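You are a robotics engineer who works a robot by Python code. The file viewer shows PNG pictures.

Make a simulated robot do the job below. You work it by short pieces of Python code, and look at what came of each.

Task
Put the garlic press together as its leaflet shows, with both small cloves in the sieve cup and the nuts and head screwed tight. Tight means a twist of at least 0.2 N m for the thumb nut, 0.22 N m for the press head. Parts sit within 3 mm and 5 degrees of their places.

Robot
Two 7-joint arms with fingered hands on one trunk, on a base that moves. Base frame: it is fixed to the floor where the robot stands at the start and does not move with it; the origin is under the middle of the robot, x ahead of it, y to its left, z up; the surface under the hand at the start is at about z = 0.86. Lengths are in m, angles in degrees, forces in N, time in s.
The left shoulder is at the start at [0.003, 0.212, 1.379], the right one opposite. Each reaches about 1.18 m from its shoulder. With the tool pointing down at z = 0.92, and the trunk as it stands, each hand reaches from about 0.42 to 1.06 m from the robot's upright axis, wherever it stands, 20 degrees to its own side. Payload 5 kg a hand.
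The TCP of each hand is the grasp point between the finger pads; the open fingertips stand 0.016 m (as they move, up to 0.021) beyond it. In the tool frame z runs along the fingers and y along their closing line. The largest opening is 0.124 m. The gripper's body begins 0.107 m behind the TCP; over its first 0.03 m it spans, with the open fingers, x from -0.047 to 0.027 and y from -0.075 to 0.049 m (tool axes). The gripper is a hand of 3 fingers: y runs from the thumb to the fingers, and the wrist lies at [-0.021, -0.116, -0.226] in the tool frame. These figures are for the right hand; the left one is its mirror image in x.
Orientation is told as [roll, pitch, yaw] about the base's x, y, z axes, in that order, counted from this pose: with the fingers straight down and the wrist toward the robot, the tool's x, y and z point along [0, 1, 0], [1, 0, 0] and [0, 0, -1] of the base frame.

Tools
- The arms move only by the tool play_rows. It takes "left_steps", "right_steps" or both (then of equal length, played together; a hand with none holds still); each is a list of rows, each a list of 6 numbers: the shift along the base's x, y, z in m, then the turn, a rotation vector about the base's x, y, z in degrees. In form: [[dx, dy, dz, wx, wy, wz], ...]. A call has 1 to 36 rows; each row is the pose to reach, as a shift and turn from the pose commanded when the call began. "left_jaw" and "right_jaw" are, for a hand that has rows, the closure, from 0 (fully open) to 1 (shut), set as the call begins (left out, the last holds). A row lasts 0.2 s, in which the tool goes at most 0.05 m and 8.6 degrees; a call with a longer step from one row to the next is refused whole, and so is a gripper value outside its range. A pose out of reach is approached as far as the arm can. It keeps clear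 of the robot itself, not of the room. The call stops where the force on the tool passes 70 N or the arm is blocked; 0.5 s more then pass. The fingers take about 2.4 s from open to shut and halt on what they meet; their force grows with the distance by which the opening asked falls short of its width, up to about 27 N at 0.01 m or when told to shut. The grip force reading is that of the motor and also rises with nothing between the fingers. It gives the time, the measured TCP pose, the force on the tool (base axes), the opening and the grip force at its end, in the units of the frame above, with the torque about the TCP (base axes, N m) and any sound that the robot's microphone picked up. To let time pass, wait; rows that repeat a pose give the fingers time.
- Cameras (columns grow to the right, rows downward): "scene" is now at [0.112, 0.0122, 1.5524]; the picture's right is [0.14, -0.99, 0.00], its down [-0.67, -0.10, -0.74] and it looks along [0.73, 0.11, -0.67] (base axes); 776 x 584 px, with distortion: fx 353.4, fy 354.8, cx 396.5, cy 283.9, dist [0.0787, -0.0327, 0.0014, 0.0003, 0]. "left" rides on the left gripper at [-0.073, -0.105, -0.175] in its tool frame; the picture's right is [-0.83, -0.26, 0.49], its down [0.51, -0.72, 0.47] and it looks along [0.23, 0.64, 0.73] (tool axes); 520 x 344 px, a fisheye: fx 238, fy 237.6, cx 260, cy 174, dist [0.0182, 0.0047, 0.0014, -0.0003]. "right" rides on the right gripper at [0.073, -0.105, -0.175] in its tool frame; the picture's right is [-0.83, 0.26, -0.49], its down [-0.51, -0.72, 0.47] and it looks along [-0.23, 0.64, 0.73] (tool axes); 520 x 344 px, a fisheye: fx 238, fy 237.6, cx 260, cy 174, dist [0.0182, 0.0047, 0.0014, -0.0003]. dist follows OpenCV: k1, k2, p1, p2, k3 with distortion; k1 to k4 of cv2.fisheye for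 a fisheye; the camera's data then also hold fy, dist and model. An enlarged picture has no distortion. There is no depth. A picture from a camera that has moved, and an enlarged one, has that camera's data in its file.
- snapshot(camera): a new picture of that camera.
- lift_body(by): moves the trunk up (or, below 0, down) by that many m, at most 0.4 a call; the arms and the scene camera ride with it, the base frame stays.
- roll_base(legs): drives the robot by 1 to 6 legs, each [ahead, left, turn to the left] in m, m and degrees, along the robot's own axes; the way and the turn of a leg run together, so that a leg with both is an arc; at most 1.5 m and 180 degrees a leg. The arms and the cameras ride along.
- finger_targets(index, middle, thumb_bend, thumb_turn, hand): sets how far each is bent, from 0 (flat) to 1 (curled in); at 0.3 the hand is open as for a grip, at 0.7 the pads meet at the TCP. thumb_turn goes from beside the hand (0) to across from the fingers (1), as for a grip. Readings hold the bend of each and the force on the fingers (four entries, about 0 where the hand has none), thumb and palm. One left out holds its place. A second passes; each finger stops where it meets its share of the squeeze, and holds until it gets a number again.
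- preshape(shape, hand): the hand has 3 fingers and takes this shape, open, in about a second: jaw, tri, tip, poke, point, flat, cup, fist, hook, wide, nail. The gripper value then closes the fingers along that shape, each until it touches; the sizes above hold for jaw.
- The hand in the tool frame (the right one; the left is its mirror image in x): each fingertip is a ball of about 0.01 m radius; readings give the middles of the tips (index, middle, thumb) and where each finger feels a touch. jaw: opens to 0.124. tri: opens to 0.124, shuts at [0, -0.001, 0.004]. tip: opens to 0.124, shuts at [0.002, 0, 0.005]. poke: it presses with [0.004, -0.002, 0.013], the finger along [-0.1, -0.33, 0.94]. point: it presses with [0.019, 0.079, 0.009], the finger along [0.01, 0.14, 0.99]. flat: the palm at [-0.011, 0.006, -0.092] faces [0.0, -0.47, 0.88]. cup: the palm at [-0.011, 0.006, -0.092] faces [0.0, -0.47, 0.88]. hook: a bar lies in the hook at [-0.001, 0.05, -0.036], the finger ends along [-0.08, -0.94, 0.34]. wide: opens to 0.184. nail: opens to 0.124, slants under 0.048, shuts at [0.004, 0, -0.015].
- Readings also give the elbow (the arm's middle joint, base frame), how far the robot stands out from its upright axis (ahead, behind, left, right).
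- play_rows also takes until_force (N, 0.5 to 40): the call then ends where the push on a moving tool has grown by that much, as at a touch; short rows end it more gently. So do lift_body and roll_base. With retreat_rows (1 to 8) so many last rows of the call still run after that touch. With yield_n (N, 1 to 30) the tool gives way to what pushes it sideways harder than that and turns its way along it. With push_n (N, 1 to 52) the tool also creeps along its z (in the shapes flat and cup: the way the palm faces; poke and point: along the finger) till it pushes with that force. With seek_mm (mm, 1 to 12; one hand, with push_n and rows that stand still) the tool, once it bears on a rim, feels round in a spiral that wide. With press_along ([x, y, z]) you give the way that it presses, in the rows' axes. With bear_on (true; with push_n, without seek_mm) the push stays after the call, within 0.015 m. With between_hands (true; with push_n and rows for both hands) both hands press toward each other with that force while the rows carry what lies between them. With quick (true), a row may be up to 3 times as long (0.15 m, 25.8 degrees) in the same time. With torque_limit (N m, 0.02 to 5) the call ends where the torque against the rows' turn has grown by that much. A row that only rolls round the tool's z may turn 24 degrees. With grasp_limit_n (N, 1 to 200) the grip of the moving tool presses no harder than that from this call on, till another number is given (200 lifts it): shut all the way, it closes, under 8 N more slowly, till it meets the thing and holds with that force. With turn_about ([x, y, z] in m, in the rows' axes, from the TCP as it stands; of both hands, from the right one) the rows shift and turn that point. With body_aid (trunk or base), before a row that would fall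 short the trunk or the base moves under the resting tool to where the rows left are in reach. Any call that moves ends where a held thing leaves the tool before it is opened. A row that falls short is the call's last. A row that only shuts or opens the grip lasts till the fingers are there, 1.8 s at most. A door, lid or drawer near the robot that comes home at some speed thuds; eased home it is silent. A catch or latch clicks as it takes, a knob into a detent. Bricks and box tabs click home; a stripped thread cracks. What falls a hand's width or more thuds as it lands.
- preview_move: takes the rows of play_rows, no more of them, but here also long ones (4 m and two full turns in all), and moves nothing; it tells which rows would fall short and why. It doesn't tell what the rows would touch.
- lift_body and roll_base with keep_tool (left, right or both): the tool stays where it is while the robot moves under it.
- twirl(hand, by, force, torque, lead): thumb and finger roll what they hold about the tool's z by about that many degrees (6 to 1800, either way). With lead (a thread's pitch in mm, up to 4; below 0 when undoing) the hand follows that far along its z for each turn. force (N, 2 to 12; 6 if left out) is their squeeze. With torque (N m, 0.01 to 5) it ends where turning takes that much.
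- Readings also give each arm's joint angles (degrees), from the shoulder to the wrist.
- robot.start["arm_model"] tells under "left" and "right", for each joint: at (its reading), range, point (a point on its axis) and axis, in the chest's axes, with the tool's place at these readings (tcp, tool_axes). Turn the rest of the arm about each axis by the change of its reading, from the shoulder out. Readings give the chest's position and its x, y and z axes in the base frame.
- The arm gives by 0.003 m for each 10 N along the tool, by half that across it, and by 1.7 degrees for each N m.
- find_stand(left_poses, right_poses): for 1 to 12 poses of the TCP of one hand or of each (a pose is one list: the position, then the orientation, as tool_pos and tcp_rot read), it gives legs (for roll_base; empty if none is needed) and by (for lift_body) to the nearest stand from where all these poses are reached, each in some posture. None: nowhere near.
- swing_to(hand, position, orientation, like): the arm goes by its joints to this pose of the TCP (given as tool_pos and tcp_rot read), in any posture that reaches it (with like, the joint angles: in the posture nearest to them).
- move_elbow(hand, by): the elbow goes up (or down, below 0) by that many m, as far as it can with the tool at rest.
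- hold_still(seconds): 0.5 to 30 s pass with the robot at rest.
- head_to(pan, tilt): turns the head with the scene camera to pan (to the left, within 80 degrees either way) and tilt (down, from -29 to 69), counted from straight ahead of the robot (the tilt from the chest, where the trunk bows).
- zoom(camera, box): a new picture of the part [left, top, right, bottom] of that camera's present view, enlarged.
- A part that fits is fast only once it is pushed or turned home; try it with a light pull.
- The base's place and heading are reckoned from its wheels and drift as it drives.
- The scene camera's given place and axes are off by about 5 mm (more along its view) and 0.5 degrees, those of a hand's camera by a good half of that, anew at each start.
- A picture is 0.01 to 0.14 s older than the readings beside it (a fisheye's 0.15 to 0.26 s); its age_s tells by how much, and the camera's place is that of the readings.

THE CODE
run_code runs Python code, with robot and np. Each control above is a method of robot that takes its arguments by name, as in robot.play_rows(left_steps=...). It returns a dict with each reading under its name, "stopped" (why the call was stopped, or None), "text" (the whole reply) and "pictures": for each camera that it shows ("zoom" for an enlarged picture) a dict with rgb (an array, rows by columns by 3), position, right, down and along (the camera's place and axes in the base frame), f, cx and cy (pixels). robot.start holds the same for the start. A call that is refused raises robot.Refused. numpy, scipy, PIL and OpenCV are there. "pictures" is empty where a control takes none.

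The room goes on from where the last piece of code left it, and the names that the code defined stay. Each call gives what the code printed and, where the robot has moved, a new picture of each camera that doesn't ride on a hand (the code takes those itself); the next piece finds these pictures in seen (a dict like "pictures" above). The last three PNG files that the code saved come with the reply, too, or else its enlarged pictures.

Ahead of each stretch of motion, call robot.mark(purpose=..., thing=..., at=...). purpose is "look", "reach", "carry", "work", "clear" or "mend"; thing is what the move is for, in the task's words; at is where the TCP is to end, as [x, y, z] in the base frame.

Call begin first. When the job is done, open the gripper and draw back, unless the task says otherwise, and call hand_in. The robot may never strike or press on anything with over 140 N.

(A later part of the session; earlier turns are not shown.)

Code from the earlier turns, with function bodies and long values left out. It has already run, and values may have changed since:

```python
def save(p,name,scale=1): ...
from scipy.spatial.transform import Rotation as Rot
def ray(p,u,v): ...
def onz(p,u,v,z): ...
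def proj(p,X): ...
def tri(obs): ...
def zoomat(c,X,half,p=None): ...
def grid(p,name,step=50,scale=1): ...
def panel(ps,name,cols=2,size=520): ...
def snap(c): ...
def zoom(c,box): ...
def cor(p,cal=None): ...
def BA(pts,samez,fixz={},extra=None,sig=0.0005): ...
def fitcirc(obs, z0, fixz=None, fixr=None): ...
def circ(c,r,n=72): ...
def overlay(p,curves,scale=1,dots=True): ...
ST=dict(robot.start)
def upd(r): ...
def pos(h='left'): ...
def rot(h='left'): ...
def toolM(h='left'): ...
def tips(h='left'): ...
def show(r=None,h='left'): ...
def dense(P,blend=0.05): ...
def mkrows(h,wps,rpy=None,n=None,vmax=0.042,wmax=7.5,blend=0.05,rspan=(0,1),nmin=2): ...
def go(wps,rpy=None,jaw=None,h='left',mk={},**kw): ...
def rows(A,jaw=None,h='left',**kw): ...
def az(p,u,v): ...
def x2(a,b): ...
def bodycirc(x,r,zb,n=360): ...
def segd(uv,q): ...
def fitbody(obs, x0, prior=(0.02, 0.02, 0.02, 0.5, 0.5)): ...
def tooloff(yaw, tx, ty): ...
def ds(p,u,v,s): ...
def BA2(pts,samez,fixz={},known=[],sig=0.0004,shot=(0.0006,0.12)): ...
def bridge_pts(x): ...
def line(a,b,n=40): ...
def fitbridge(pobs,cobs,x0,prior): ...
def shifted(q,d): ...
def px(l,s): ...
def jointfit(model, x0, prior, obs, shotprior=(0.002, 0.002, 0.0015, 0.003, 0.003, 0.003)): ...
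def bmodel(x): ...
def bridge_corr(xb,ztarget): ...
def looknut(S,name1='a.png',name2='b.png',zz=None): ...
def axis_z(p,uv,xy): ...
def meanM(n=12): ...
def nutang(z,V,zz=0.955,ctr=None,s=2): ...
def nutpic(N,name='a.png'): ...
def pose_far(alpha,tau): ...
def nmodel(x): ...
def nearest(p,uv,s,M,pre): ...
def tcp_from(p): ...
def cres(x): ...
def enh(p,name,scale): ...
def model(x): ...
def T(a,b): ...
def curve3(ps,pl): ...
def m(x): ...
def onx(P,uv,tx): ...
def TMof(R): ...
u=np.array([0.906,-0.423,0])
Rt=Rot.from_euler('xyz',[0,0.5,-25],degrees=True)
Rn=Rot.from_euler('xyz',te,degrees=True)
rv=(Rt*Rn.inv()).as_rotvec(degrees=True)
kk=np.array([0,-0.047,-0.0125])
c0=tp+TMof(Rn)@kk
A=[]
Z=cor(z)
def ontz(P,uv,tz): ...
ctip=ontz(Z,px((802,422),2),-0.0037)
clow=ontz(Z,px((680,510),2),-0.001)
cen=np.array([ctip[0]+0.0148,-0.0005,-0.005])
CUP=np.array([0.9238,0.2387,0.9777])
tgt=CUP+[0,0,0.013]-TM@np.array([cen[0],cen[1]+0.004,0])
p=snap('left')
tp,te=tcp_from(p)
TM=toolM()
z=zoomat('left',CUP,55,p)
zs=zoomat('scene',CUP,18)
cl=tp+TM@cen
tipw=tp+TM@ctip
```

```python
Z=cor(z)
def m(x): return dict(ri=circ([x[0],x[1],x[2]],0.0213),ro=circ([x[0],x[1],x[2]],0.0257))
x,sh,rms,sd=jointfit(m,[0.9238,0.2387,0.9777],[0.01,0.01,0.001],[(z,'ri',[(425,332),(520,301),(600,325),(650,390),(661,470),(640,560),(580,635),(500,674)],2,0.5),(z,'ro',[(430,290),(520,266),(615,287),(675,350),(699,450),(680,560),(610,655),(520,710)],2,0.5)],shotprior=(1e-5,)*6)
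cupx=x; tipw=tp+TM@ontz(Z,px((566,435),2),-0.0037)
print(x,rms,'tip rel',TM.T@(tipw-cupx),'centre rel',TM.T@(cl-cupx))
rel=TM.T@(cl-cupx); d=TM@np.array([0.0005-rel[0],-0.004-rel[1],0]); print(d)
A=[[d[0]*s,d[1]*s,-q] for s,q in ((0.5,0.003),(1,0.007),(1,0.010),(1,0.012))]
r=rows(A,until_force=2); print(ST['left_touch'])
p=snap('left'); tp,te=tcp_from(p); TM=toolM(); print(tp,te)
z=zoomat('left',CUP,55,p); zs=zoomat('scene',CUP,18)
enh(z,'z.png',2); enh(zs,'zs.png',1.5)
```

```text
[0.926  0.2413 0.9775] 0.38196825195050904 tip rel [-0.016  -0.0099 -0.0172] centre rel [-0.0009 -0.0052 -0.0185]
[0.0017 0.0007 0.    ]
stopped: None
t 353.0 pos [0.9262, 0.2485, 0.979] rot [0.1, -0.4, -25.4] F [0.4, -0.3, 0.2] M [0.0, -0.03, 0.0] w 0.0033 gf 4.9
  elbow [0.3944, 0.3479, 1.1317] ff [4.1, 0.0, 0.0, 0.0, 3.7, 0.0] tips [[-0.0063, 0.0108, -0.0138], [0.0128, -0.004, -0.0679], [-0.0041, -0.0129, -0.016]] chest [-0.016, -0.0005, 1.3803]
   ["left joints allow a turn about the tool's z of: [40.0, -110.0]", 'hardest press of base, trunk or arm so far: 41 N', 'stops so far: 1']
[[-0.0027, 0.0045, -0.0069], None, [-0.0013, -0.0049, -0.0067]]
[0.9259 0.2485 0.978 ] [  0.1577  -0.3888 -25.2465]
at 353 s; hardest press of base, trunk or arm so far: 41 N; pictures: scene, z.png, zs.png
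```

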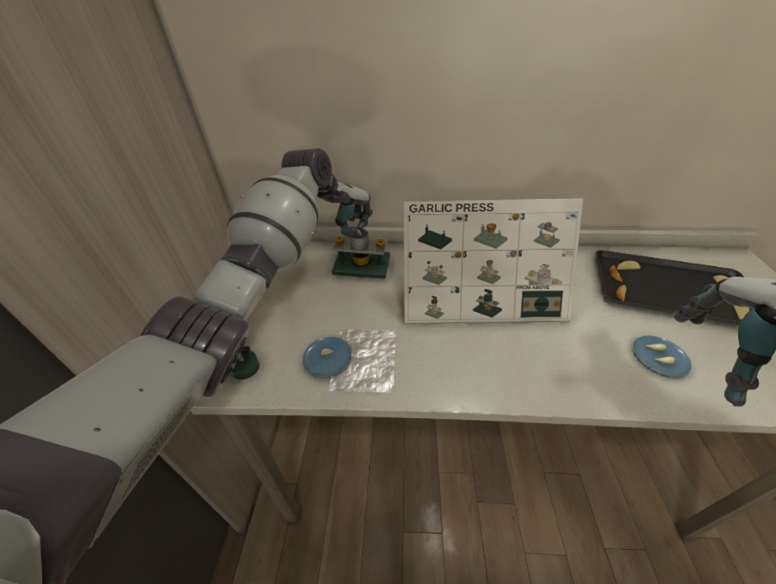

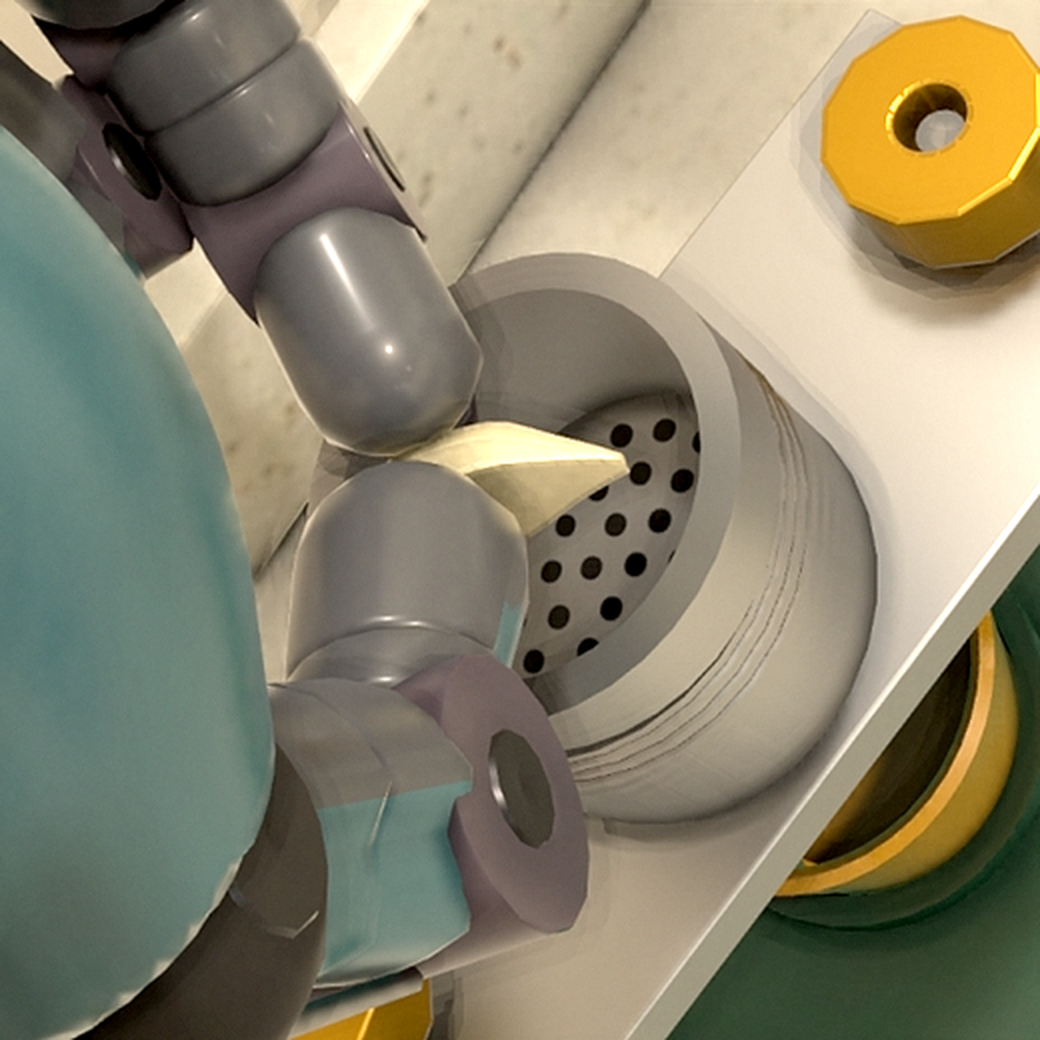

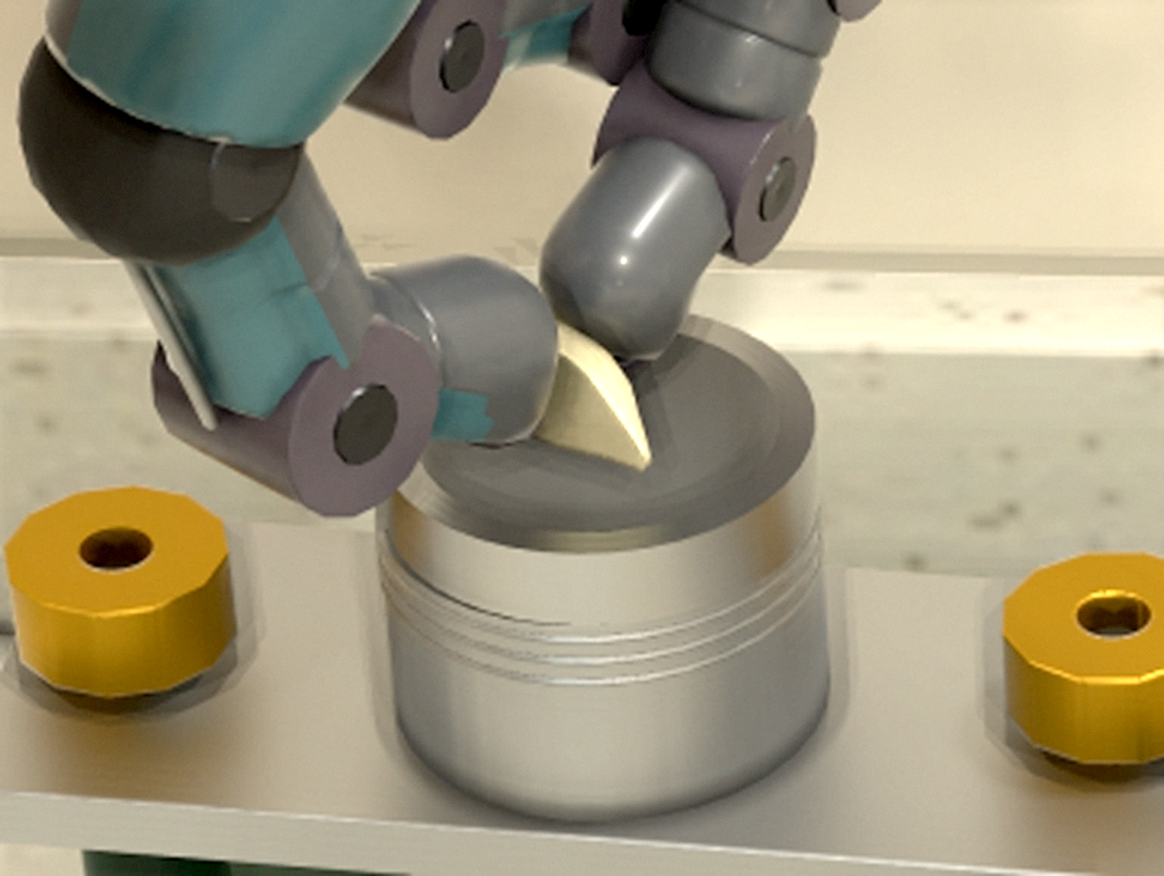

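```python
robot.mark(purpose='clear',thing='small clove',at=list(pos()))
r=rows([[0,0,0]],jaw=0.85); print(ST['left_touch'])
p=snap('left')
z=zoomat('left',CUP,55,p); zc=zoomat('scene',[0.585,0.242,0.866],24)
enh(z,'z.png',2); enh(zc,'zs.png',1.5)
```

```text
stopped: None
t 354.3 pos [0.9262, 0.2485, 0.979] rot [0.1, -0.4, -25.4] F [-0.8, -0.2, 0.8] M [0.01, 0.03, -0.01] w 0.0179 gf 0.1
  elbow [0.3944, 0.3479, 1.1317] ff [0.1, 0.1, 0.0, 0.0, 0.1, 0.0] tips [[-0.0057, 0.0204, -0.0142], [0.0119, -0.0038, -0.0574], [-0.0038, -0.0213, -0.0168]] chest [-0.016, -0.0005, 1.3803]
   ["left joints allow a turn about the tool's z of: [40.0, -110.0]", 'hardest press of base, trunk or arm so far: 41 N', 'stops so far: 1']
[[-0.0027, 0.0045, -0.0069], None, [-0.0013, -0.0049, -0.0067]]
at 354 s; hardest press of base, trunk or arm so far: 41 N; pictures: scene, z.png, zs.png
```

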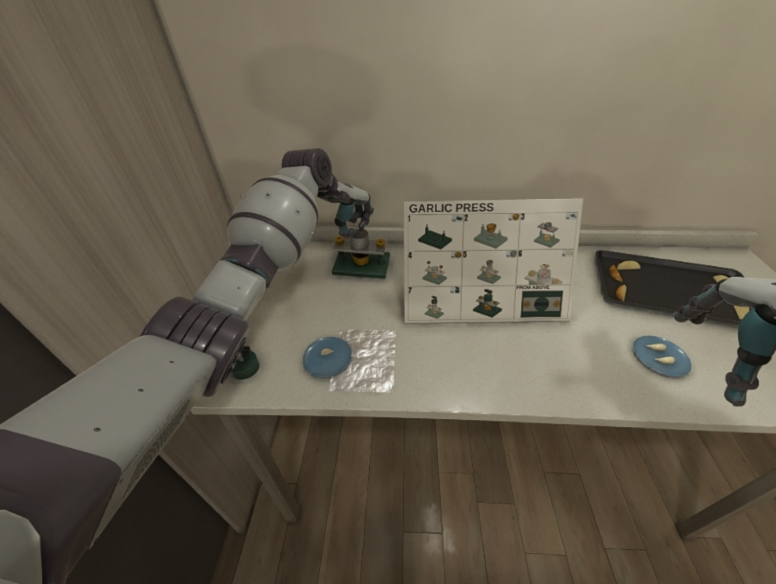

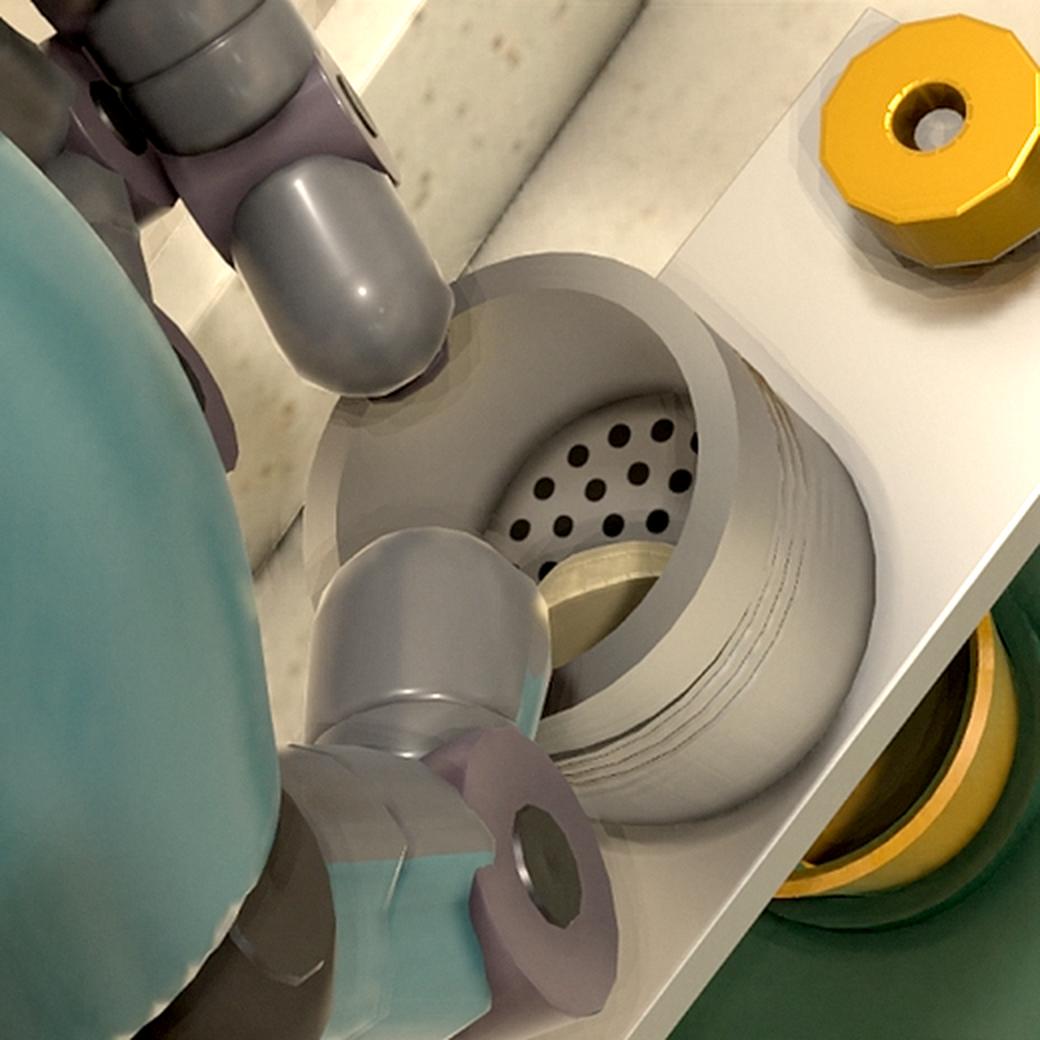

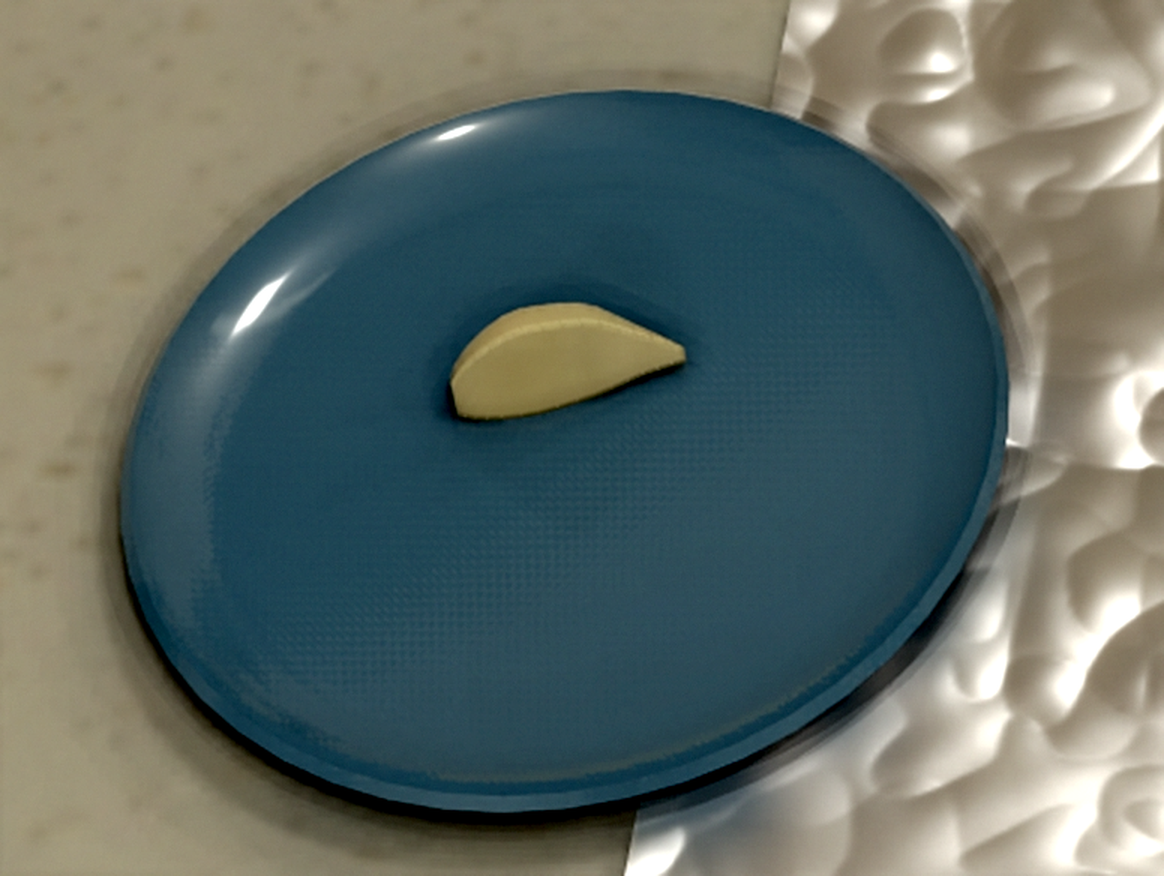

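```python
ZC=cor(zc); tA=onz(ZC,*px((683,355),1.5),0.8645); bA=onz(ZC,*px((458,415),1.5),0.8636); print(tA,bA)
cA=np.array([0.6003,0.2497,0])+(tA-[0.6038,0.2325,0.8645])*0.5+(bA-[0.5907,0.2587,0.8636])*0.5; print(cA)
Rt=Rot.from_euler('xyz',[0,-4,19],degrees=True); off=np.array([-0.0045,-0.001,-0.006])
tgt=np.array([cA[0]-0.001,cA[1],0.8615+0.022])-TMof(Rt)@off; print(tgt)
robot.mark(purpose='reach',thing='small clove',at=list(tgt-[0,0,0.02]))
r=go([[0.924,0.248,1.015],[0.76,0.252,1.015],[tgt[0]+0.005,tgt[1],0.93],tgt],rpy=[0,-4,19],jaw=0.885,mk=dict(blend=0.04,rspan=(0.08,0.65))); print(ST['stands out'])
p=snap('left'); tp,te=tcp_from(p); TM=toolM(); print(tp,te,[tp+TM@t for t in np.array(ST['left_fingertips'])])
z=zoomat('left',[0.597,0.25,0.872],50,p); zs=zoomat('scene',[0.59,0.245,0.875],20)
enh(z,'z.png',2); enh(zs,'zs.png',1.5)
```

```text
[0.5998 0.2336 0.8645] [0.587  0.26   0.8636]
[0.5964 0.2509 0.    ]
[0.5953 0.2556 0.8776]
stopped: None
t 357.4 pos [0.5943, 0.2554, 0.8755] rot [0.0, -4.1, 19.0] F [0.2, 0.1, 0.4] M [0.01, -0.01, 0.03] w 0.0142 gf 0.0
  elbow [0.0813, 0.3995, 0.9448] ff [0.0, 0.0, 0.0, 0.1, 0.0, 0.0] tips [[-0.0047, 0.0169, -0.0137], [0.0126, -0.0048, -0.0567], [-0.0036, -0.0187, -0.0168]] chest [-0.0161, -0.0004, 1.3803]
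   ["left joints allow a turn about the tool's z of: [250.0, -110.0]", 'hardest press of base, trunk or arm so far: 41 N', 'stops so far: 1']
[0.664, 0.26, 0.488, 0.772]
[0.5925 0.2544 0.8765] [ 0.0305 -4.0856 19.0303] [array([0.6091, 0.2551, 0.8914]), array([0.5801, 0.2634, 0.9327]), array([0.5749, 0.2445, 0.8919])]
at 357 s; hardest press of base, trunk or arm so far: 41 N; pictures: scene, z.png, zs.png
```

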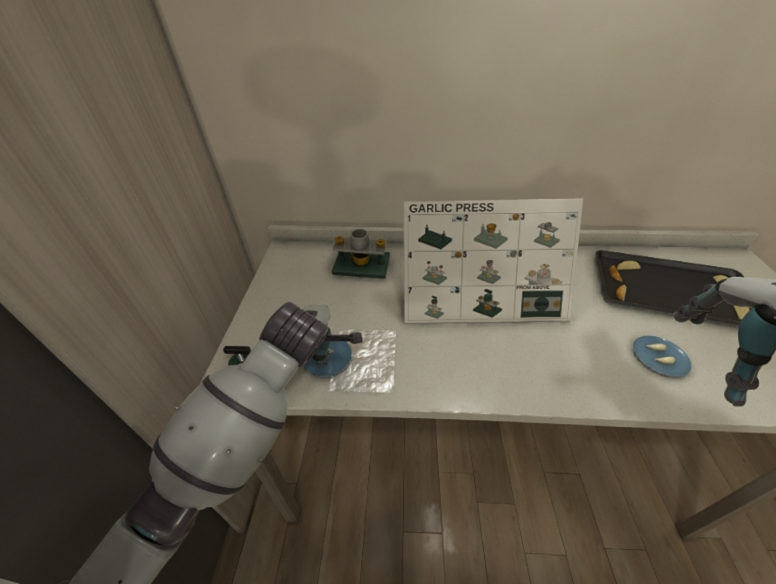

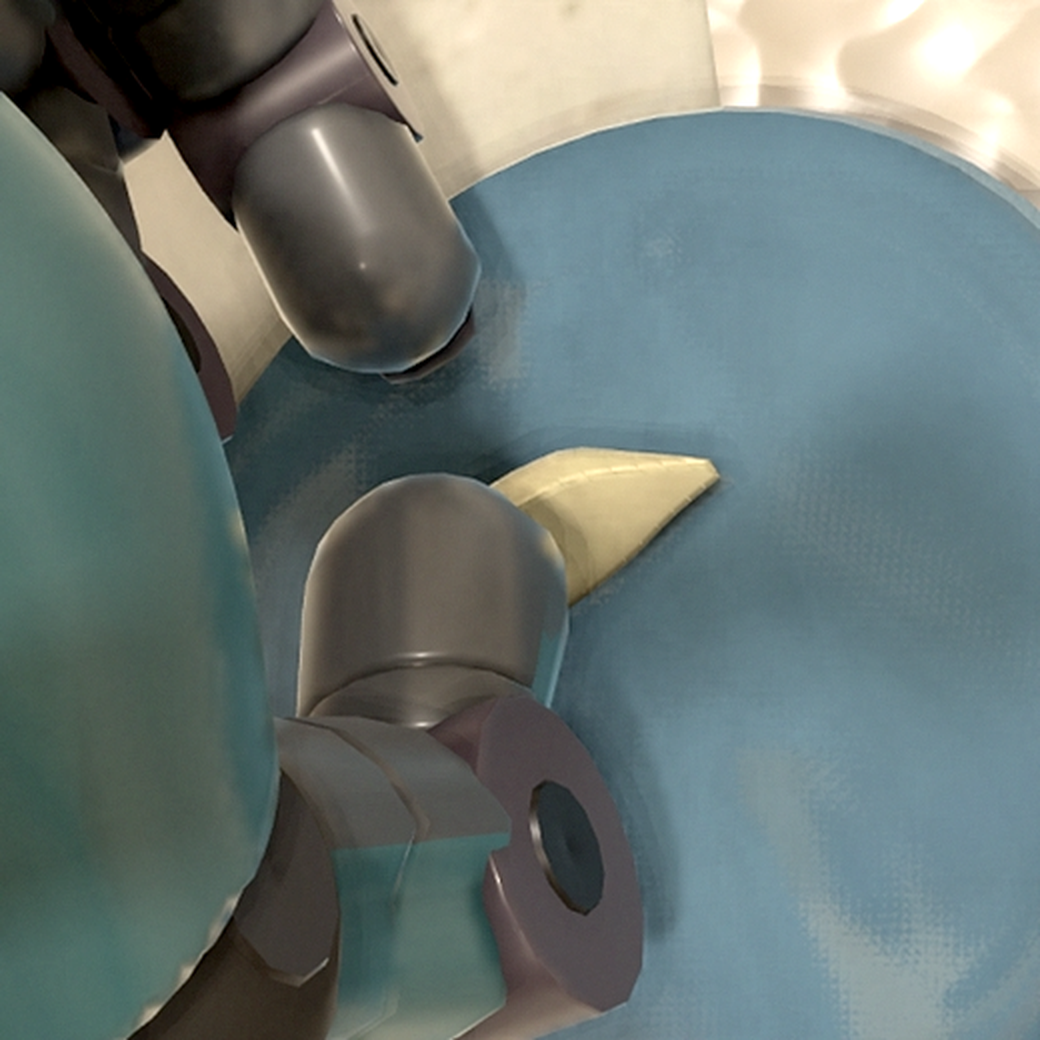

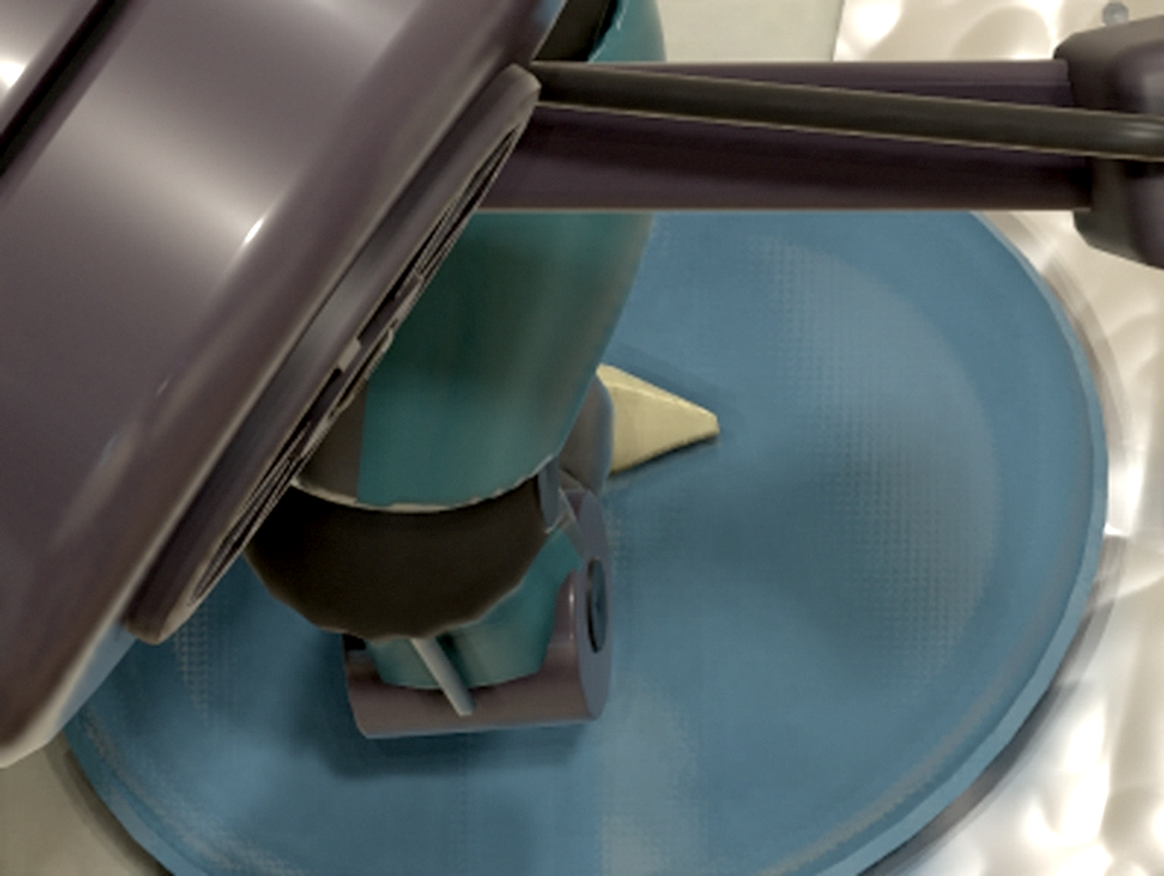

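```python
Z=cor(z); tA2=onz(Z,*px((714,470),2),0.8645); lA=onz(Z,*px((572,605),2),0.8618); print(tA2,lA)
cA2=cA+(tA2-tA); cA2[2]=0; print(cA2)
c0=tp+TM@off; u=np.array([np.cos(np.radians(19)),np.sin(np.radians(19)),0])
d=(cA2-0.0012*u-c0)*[1,1,0]; print(d)
A=[[d[0]*s,d[1]*s,-q] for s,q in ((0.6,0.003),(1,0.007),(1,0.012),(1,0.016),(1,0.019),(1,0.022))]
r=rows(A,until_force=2.5); print(ST['left_touch'])
p=snap('left'); tp,te=tcp_from(p); TM=toolM(); print(tp,te,[tp+TM@t for t in np.array(ST['left_fingertips'])])
z=zoomat('left',[0.597,0.25,0.868],45,p); enh(z,'z.png',2)
```

```text
[0.598  0.2339 0.8645] [0.5884 0.2503 0.8618]
[0.5947 0.2512 0.    ]
[ 0.0009  0.0012 -0.    ]
stopped: stopped in row 6 (left hand): the force on the tool changed by as much as was asked; the commanded pose now lies on the row's line, as far along as the tool got
t 359.1 pos [0.5959, 0.2559, 0.8589] rot [0.0, -4.1, 19.2] F [-1.1, 0.3, 1.8] M [-0.01, 0.02, 0.0] w 0.0137 gf 0.0
  elbow [0.0754, 0.3992, 0.9439] ff [0.1, 0.0, 0.0, 0.1, 1.9, 0.0] tips [[-0.0047, 0.0169, -0.0137], [0.0126, -0.0048, -0.0567], [-0.0027, -0.0178, -0.0165]] chest [-0.0161, -0.0005, 1.3803]
   ["left joints allow a turn about the tool's z of: [250.0, -110.0]", 'hardest press of base, trunk or arm so far: 41 N', 'stops so far: 1', "stopped in row 6 (left hand): the force on the tool changed by as much as was asked; the commanded pose now lies on the row's line, as far along as the tool got"]
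[None, None, [-0.0033, -0.0185, -0.0064]]
[0.5939 0.2543 0.8595] [ 0.0184 -4.0145 19.137 ] [array([0.6104, 0.2551, 0.8743]), array([0.5814, 0.2633, 0.9157]), array([0.5769, 0.2456, 0.8746])]
at 359 s; hardest press of base, trunk or arm so far: 41 N; pictures: scene, z.png
```

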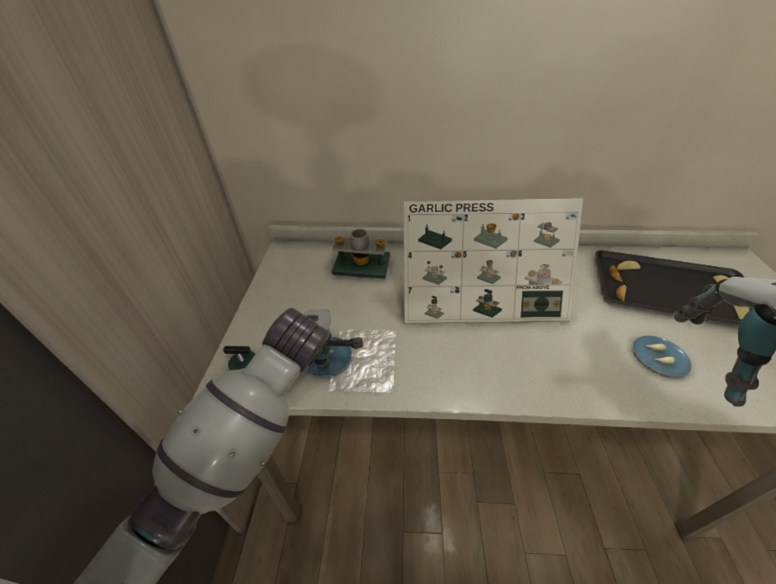

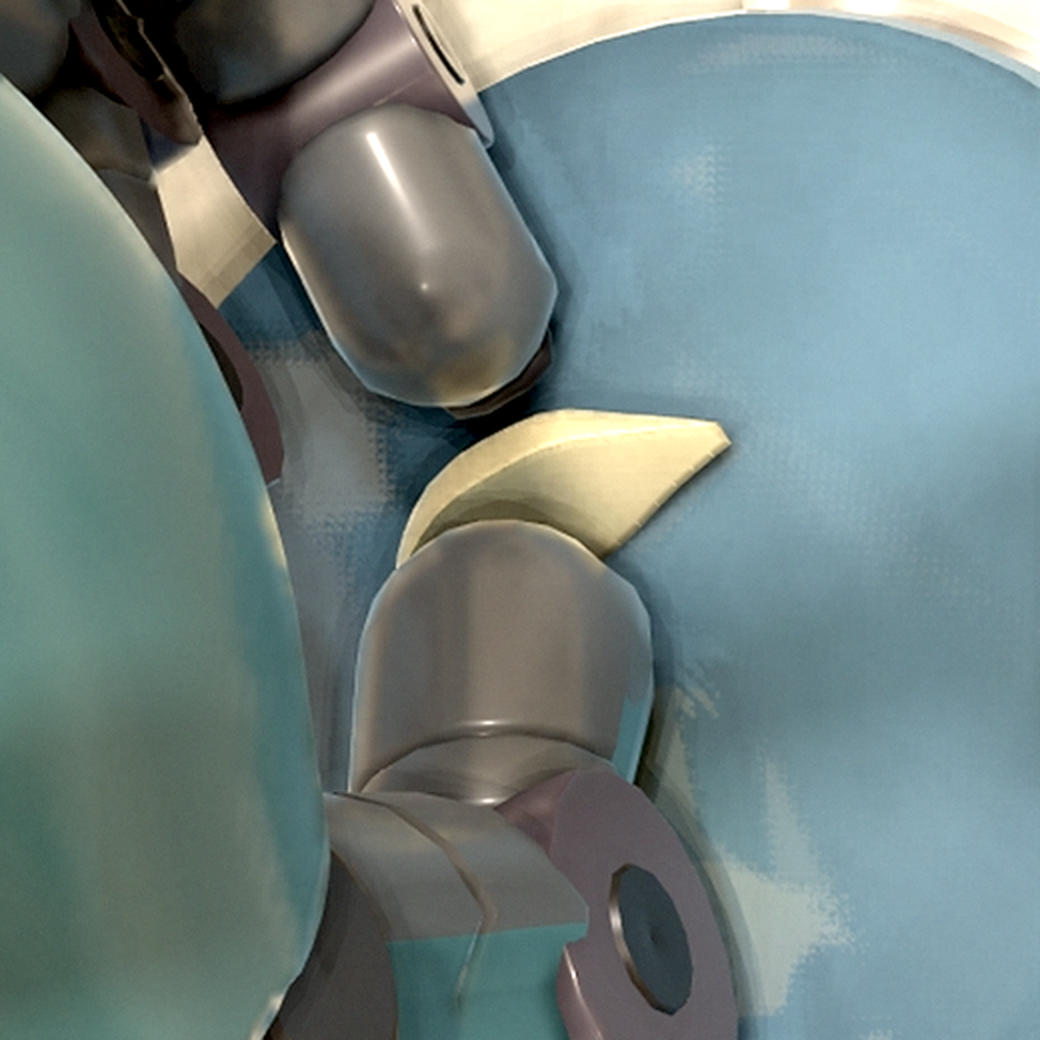

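```python
r=rows([[0,0,0]]*4,jaw=1.0,grasp_limit_n=5); print(ST['left_touch'])
ff=ST['left_finger forces']
if ff[0]>1.5 and ff[4]>1.5 and ST['left_grip_width']>0.0015:
    robot.mark(purpose='carry',thing='small clove',at=[0.93,0.24,0.98])
    r=rows([[0,0,d] for d in (0.002,0.007,0.014,0.022,0.03)]); print(ST['left_touch'])
p=snap('left'); tp,te=tcp_from(p); TM=toolM(); print(tp,te,[tp+TM@t for t in np.array(ST['left_fingertips'])])
z=zoomat('left',tp+[0,0,0.007],45,p); enh(z,'z.png',2)
```

```text
stopped: None
t 360.5 pos [0.5969, 0.2546, 0.8594] rot [0.0, -4.1, 19.2] F [1.1, 0.6, 2.4] M [-0.05, 0.07, 0.01] w 0.0051 gf 4.7
  elbow [0.0762, 0.4009, 0.9437] ff [4.1, 0.1, 0.0, 0.1, 3.9, 0.0] tips [[-0.006, 0.0113, -0.0144], [0.0131, -0.0043, -0.0654], [-0.0028, -0.0142, -0.0171]] chest [-0.0161, -0.0006, 1.3803]
   ["left joints allow a turn about the tool's z of: [250.0, -110.0]", 'hardest press of base, trunk or arm so far: 41 N', 'stops so far: 1']
[[-0.0031, 0.0045, -0.0092], None, [-0.0013, -0.0065, -0.0068]]
stopped: None
t 361.9 pos [0.5957, 0.2568, 0.8912] rot [0.0, -4.2, 19.2] F [0.3, 0.3, -0.4] M [-0.03, -0.05, 0.0] w 0.0043 gf 4.6
  elbow [0.0891, 0.4011, 0.9458] ff [3.5, 0.0, 0.1, 0.0, 3.0, 0.0] tips [[-0.0057, 0.0109, -0.0141], [0.0128, -0.0043, -0.068], [-0.0028, -0.0142, -0.0171]] chest [-0.0161, -0.0005, 1.3803]
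   ["left joints allow a turn about the tool's z of: [250.0, -110.0]", 'hardest press of base, trunk or arm so far: 41 N', 'stops so far: 1']
[[-0.0034, 0.0034, -0.0088], None, [-0.0022, -0.0063, -0.0077]]
[0.5934 0.2559 0.8898] [-0.1472 -4.2103 19.0996] [array([0.6046, 0.2538, 0.9047]), array([0.5805, 0.2649, 0.9573]), array([0.5798, 0.2482, 0.9059])]
at 362 s; hardest press of base, trunk or arm so far: 41 N; pictures: scene, z.png
```

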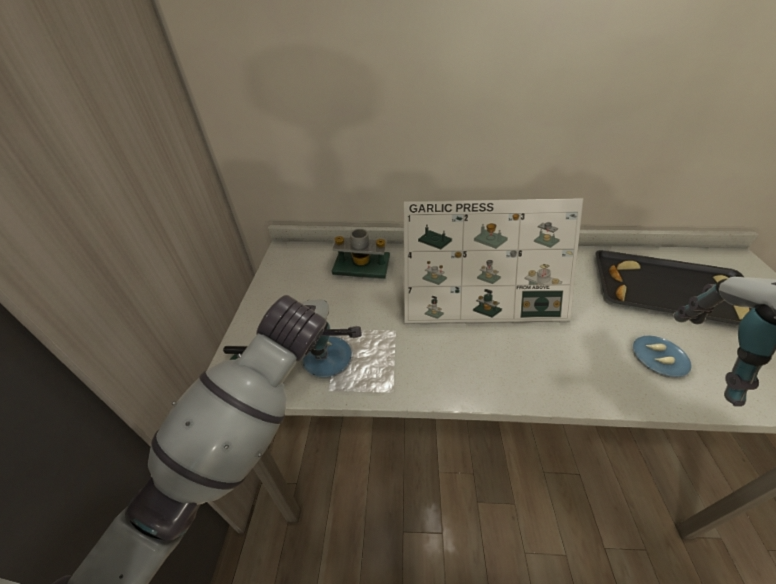

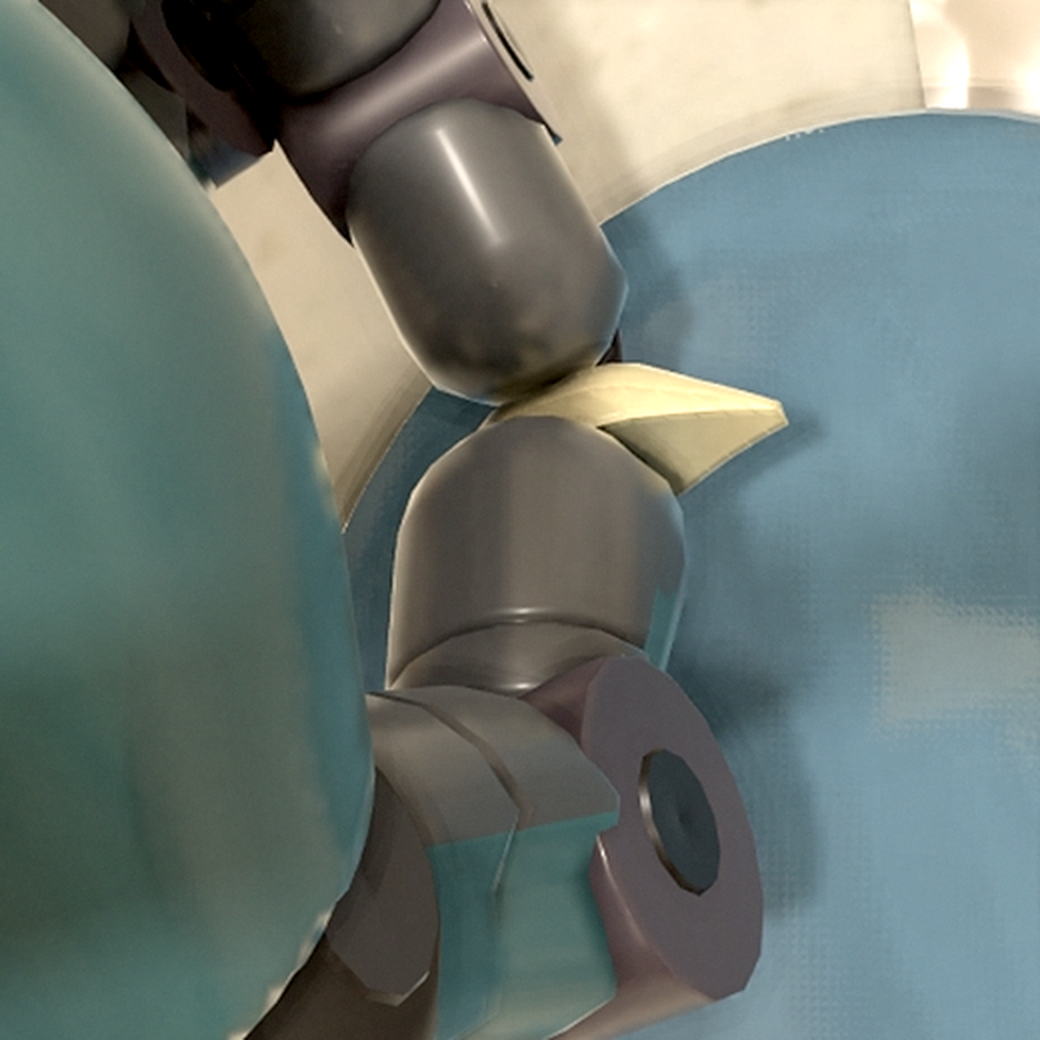

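```python
Z=cor(z); ctip=ontz(Z,px((786,416),2),-0.0045); cen=np.array([ctip[0]+0.0148,-0.001,-0.006]); print(ctip)
tgt=np.array([0.9350,0.2425,0.988])
r=go([[0.602,0.256,0.935],[0.77,0.25,1.015],[0.89,0.244,1.01],tgt],rpy=[0,-1,-25],mk=dict(blend=0.06,vmax=0.036,rspan=(0.25,0.85))); print(ST['left_touch'],ST['stands out'])
p=snap('left'); tp,te=tcp_from(p); TM=toolM(); print(tp,te)
z=zoomat('left',CUP,55,p); zs=zoomat('scene',CUP,18)
cl=tp+TM@cen; tipw=tp+TM@ctip
save(overlay(z,[circ(cupx,0.0213),circ(cupx,0.0257),np.array([cl,tipw])],2),'z.png'); save(overlay(zs,[circ(CUP,0.0213),circ(CUP,0.0257),np.array([cl,tipw])],1.5),'zs.png'); print(TM.T@(cl-cupx),TM.T@(tipw-cupx))
```

```text
[-0.0209 -0.0048 -0.0045]
stopped: None
t 365.4 pos [0.9363, 0.2419, 0.9877] rot [0.0, -0.6, -25.0] F [0.5, -0.7, 1.0] M [0.01, 0.01, -0.02] w 0.0042 gf 4.9
  elbow [0.3994, 0.3409, 1.1435] ff [3.2, 0.1, 0.0, 0.0, 2.8, 0.1] tips [[-0.0057, 0.0109, -0.0141], [0.0128, -0.0043, -0.068], [-0.0028, -0.0142, -0.0171]] chest [-0.0162, -0.0005, 1.3804]
   ["left joints allow a turn about the tool's z of: [30.0, -110.0]", 'hardest press of base, trunk or arm so far: 41 N', 'stops so far: 1']
[[-0.0039, 0.0035, -0.0087], None, [-0.0017, -0.005, -0.0094]] [0.996, 0.26, 0.425, 0.772]
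[0.9345 0.2424 0.9894] [ -0.0842  -0.7461 -25.165 ]
[-0.0016  0.0063 -0.0178] [-0.0164  0.0026 -0.0163]
at 365 s; hardest press of base, trunk or arm so far: 41 N; pictures: scene, z.png, zs.png
```

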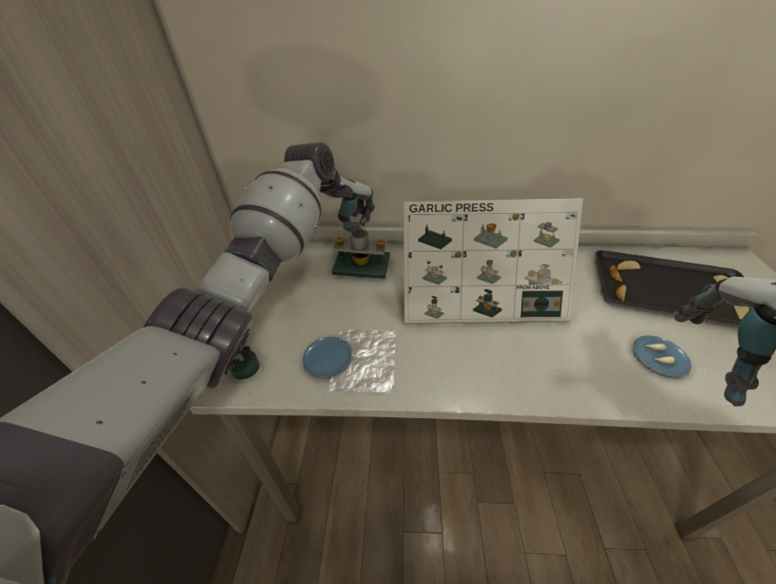

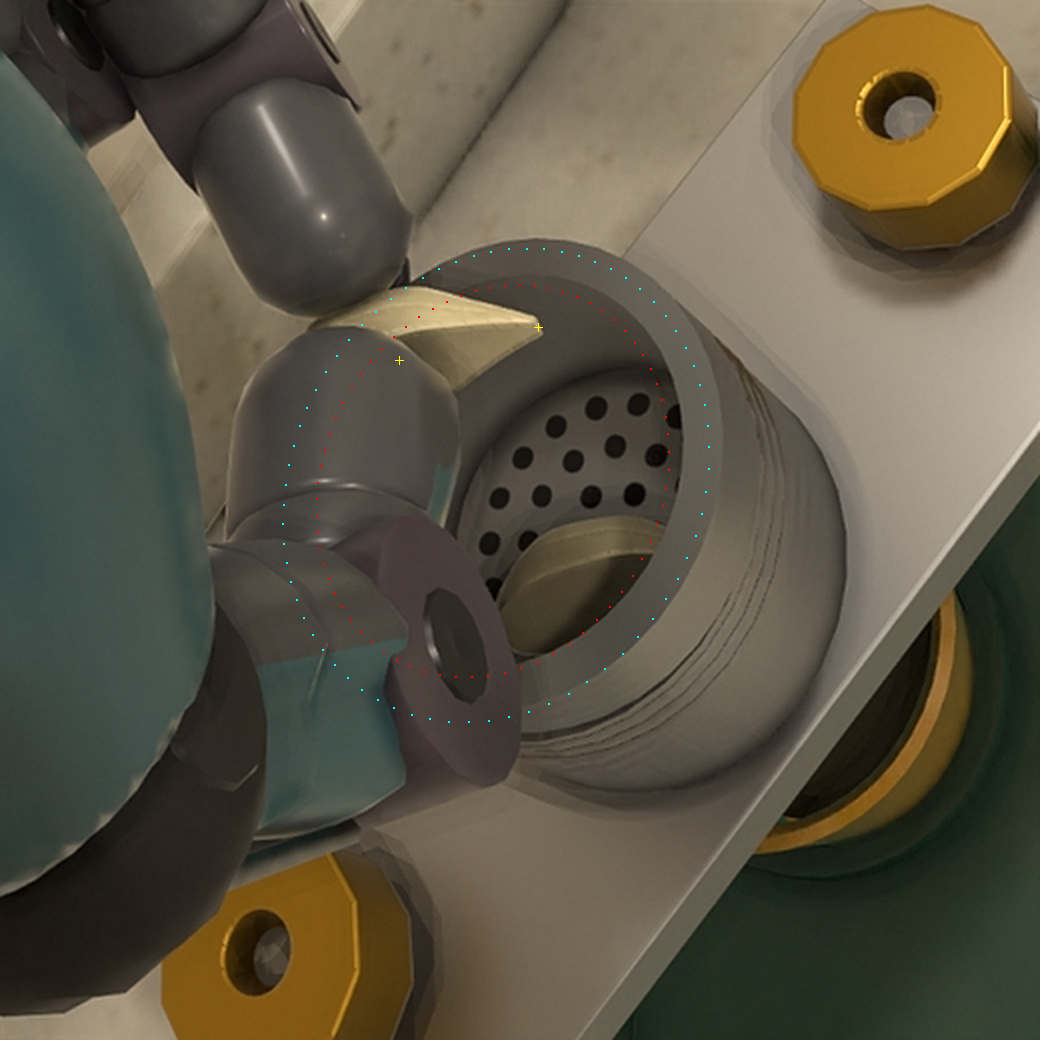

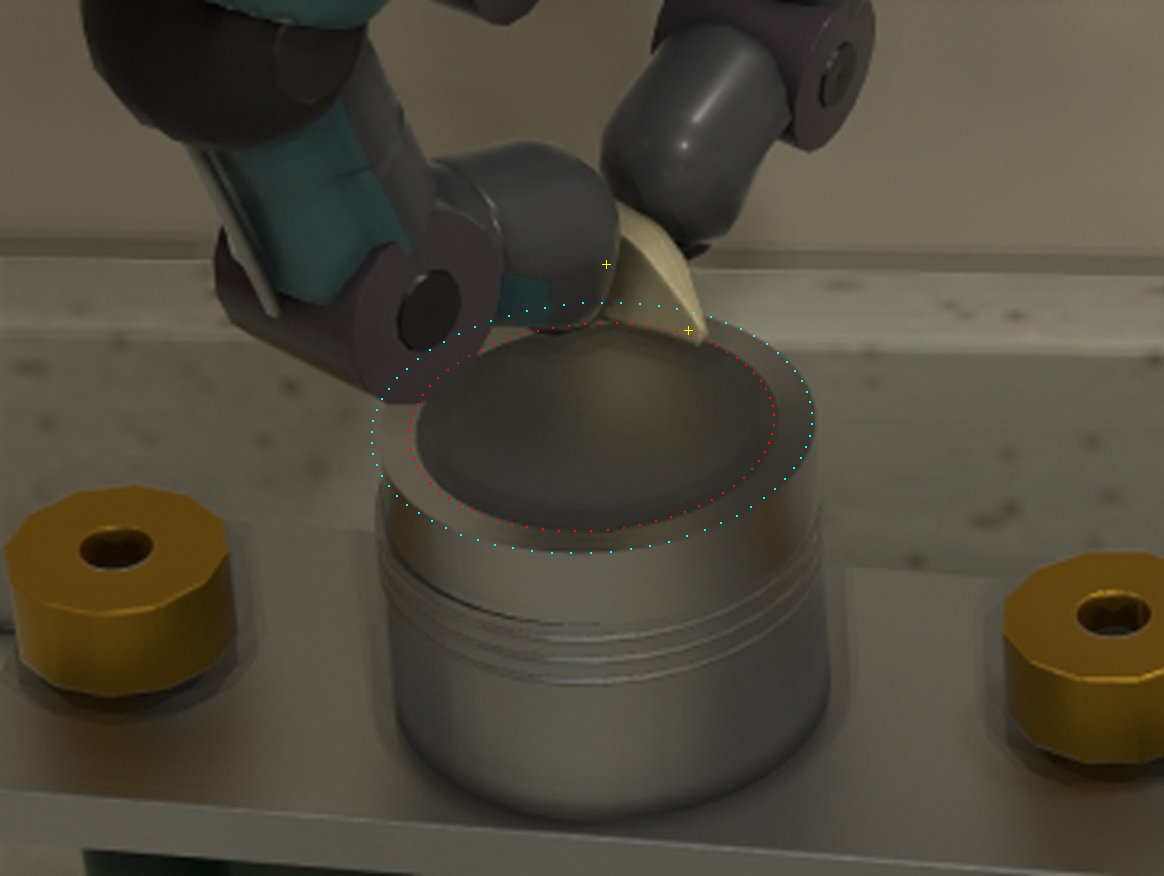

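```python
r=rows([[0,0,-q] for q in (0.003,0.007,0.010,0.012)],until_force=2)
robot.mark(purpose='clear',thing='small clove',at=list(pos()))
r=rows([[0,0,0]],jaw=0.85)
p=snap('left'); tp,te=tcp_from(p); TM=toolM(); print(tp,te)
z=zoomat('left',CUP,55,p); zs=zoomat('scene',CUP,18)
enh(z,'z.png',2); enh(zs,'zs.png',1.5)
```

```text
stopped: None
t 366.6 pos [0.9352, 0.2434, 0.976] rot [0.0, -0.7, -25.1] F [0.6, 0.4, -0.1] M [0.01, -0.06, -0.03] w 0.0042 gf 4.8
  elbow [0.3992, 0.3407, 1.1374] ff [3.2, 0.0, 0.0, 0.0, 2.8, 0.1] tips [[-0.0057, 0.0109, -0.0141], [0.0128, -0.0043, -0.068], [-0.0028, -0.0142, -0.0171]] chest [-0.0162, -0.0005, 1.3804]
   ["left joints allow a turn about the tool's z of: [30.0, -110.0]", 'hardest press of base, trunk or arm so far: 41 N', 'stops so far: 1']
stopped: None
t 368.0 pos [0.9353, 0.2435, 0.9762] rot [0.0, -0.7, -25.1] F [0.3, 0.3, -0.3] M [0.0, 0.01, 0.01] w 0.018 gf 0.1
  elbow [0.3992, 0.3407, 1.1374] ff [0.1, 0.1, 0.1, 0.1, 0.0, 0.1] tips [[-0.0051, 0.0189, -0.0138], [0.0123, -0.0032, -0.0571], [-0.0028, -0.0194, -0.0169]] chest [-0.0162, -0.0005, 1.3804]
   ["left joints allow a turn about the tool's z of: [30.0, -110.0]", 'hardest press of base, trunk or arm so far: 41 N', 'stops so far: 1']
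[0.9329 0.2425 0.9756] [  0.0129  -0.8317 -25.0574]
at 368 s; hardest press of base, trunk or arm so far: 41 N; pictures: scene, z.png, zs.png
```

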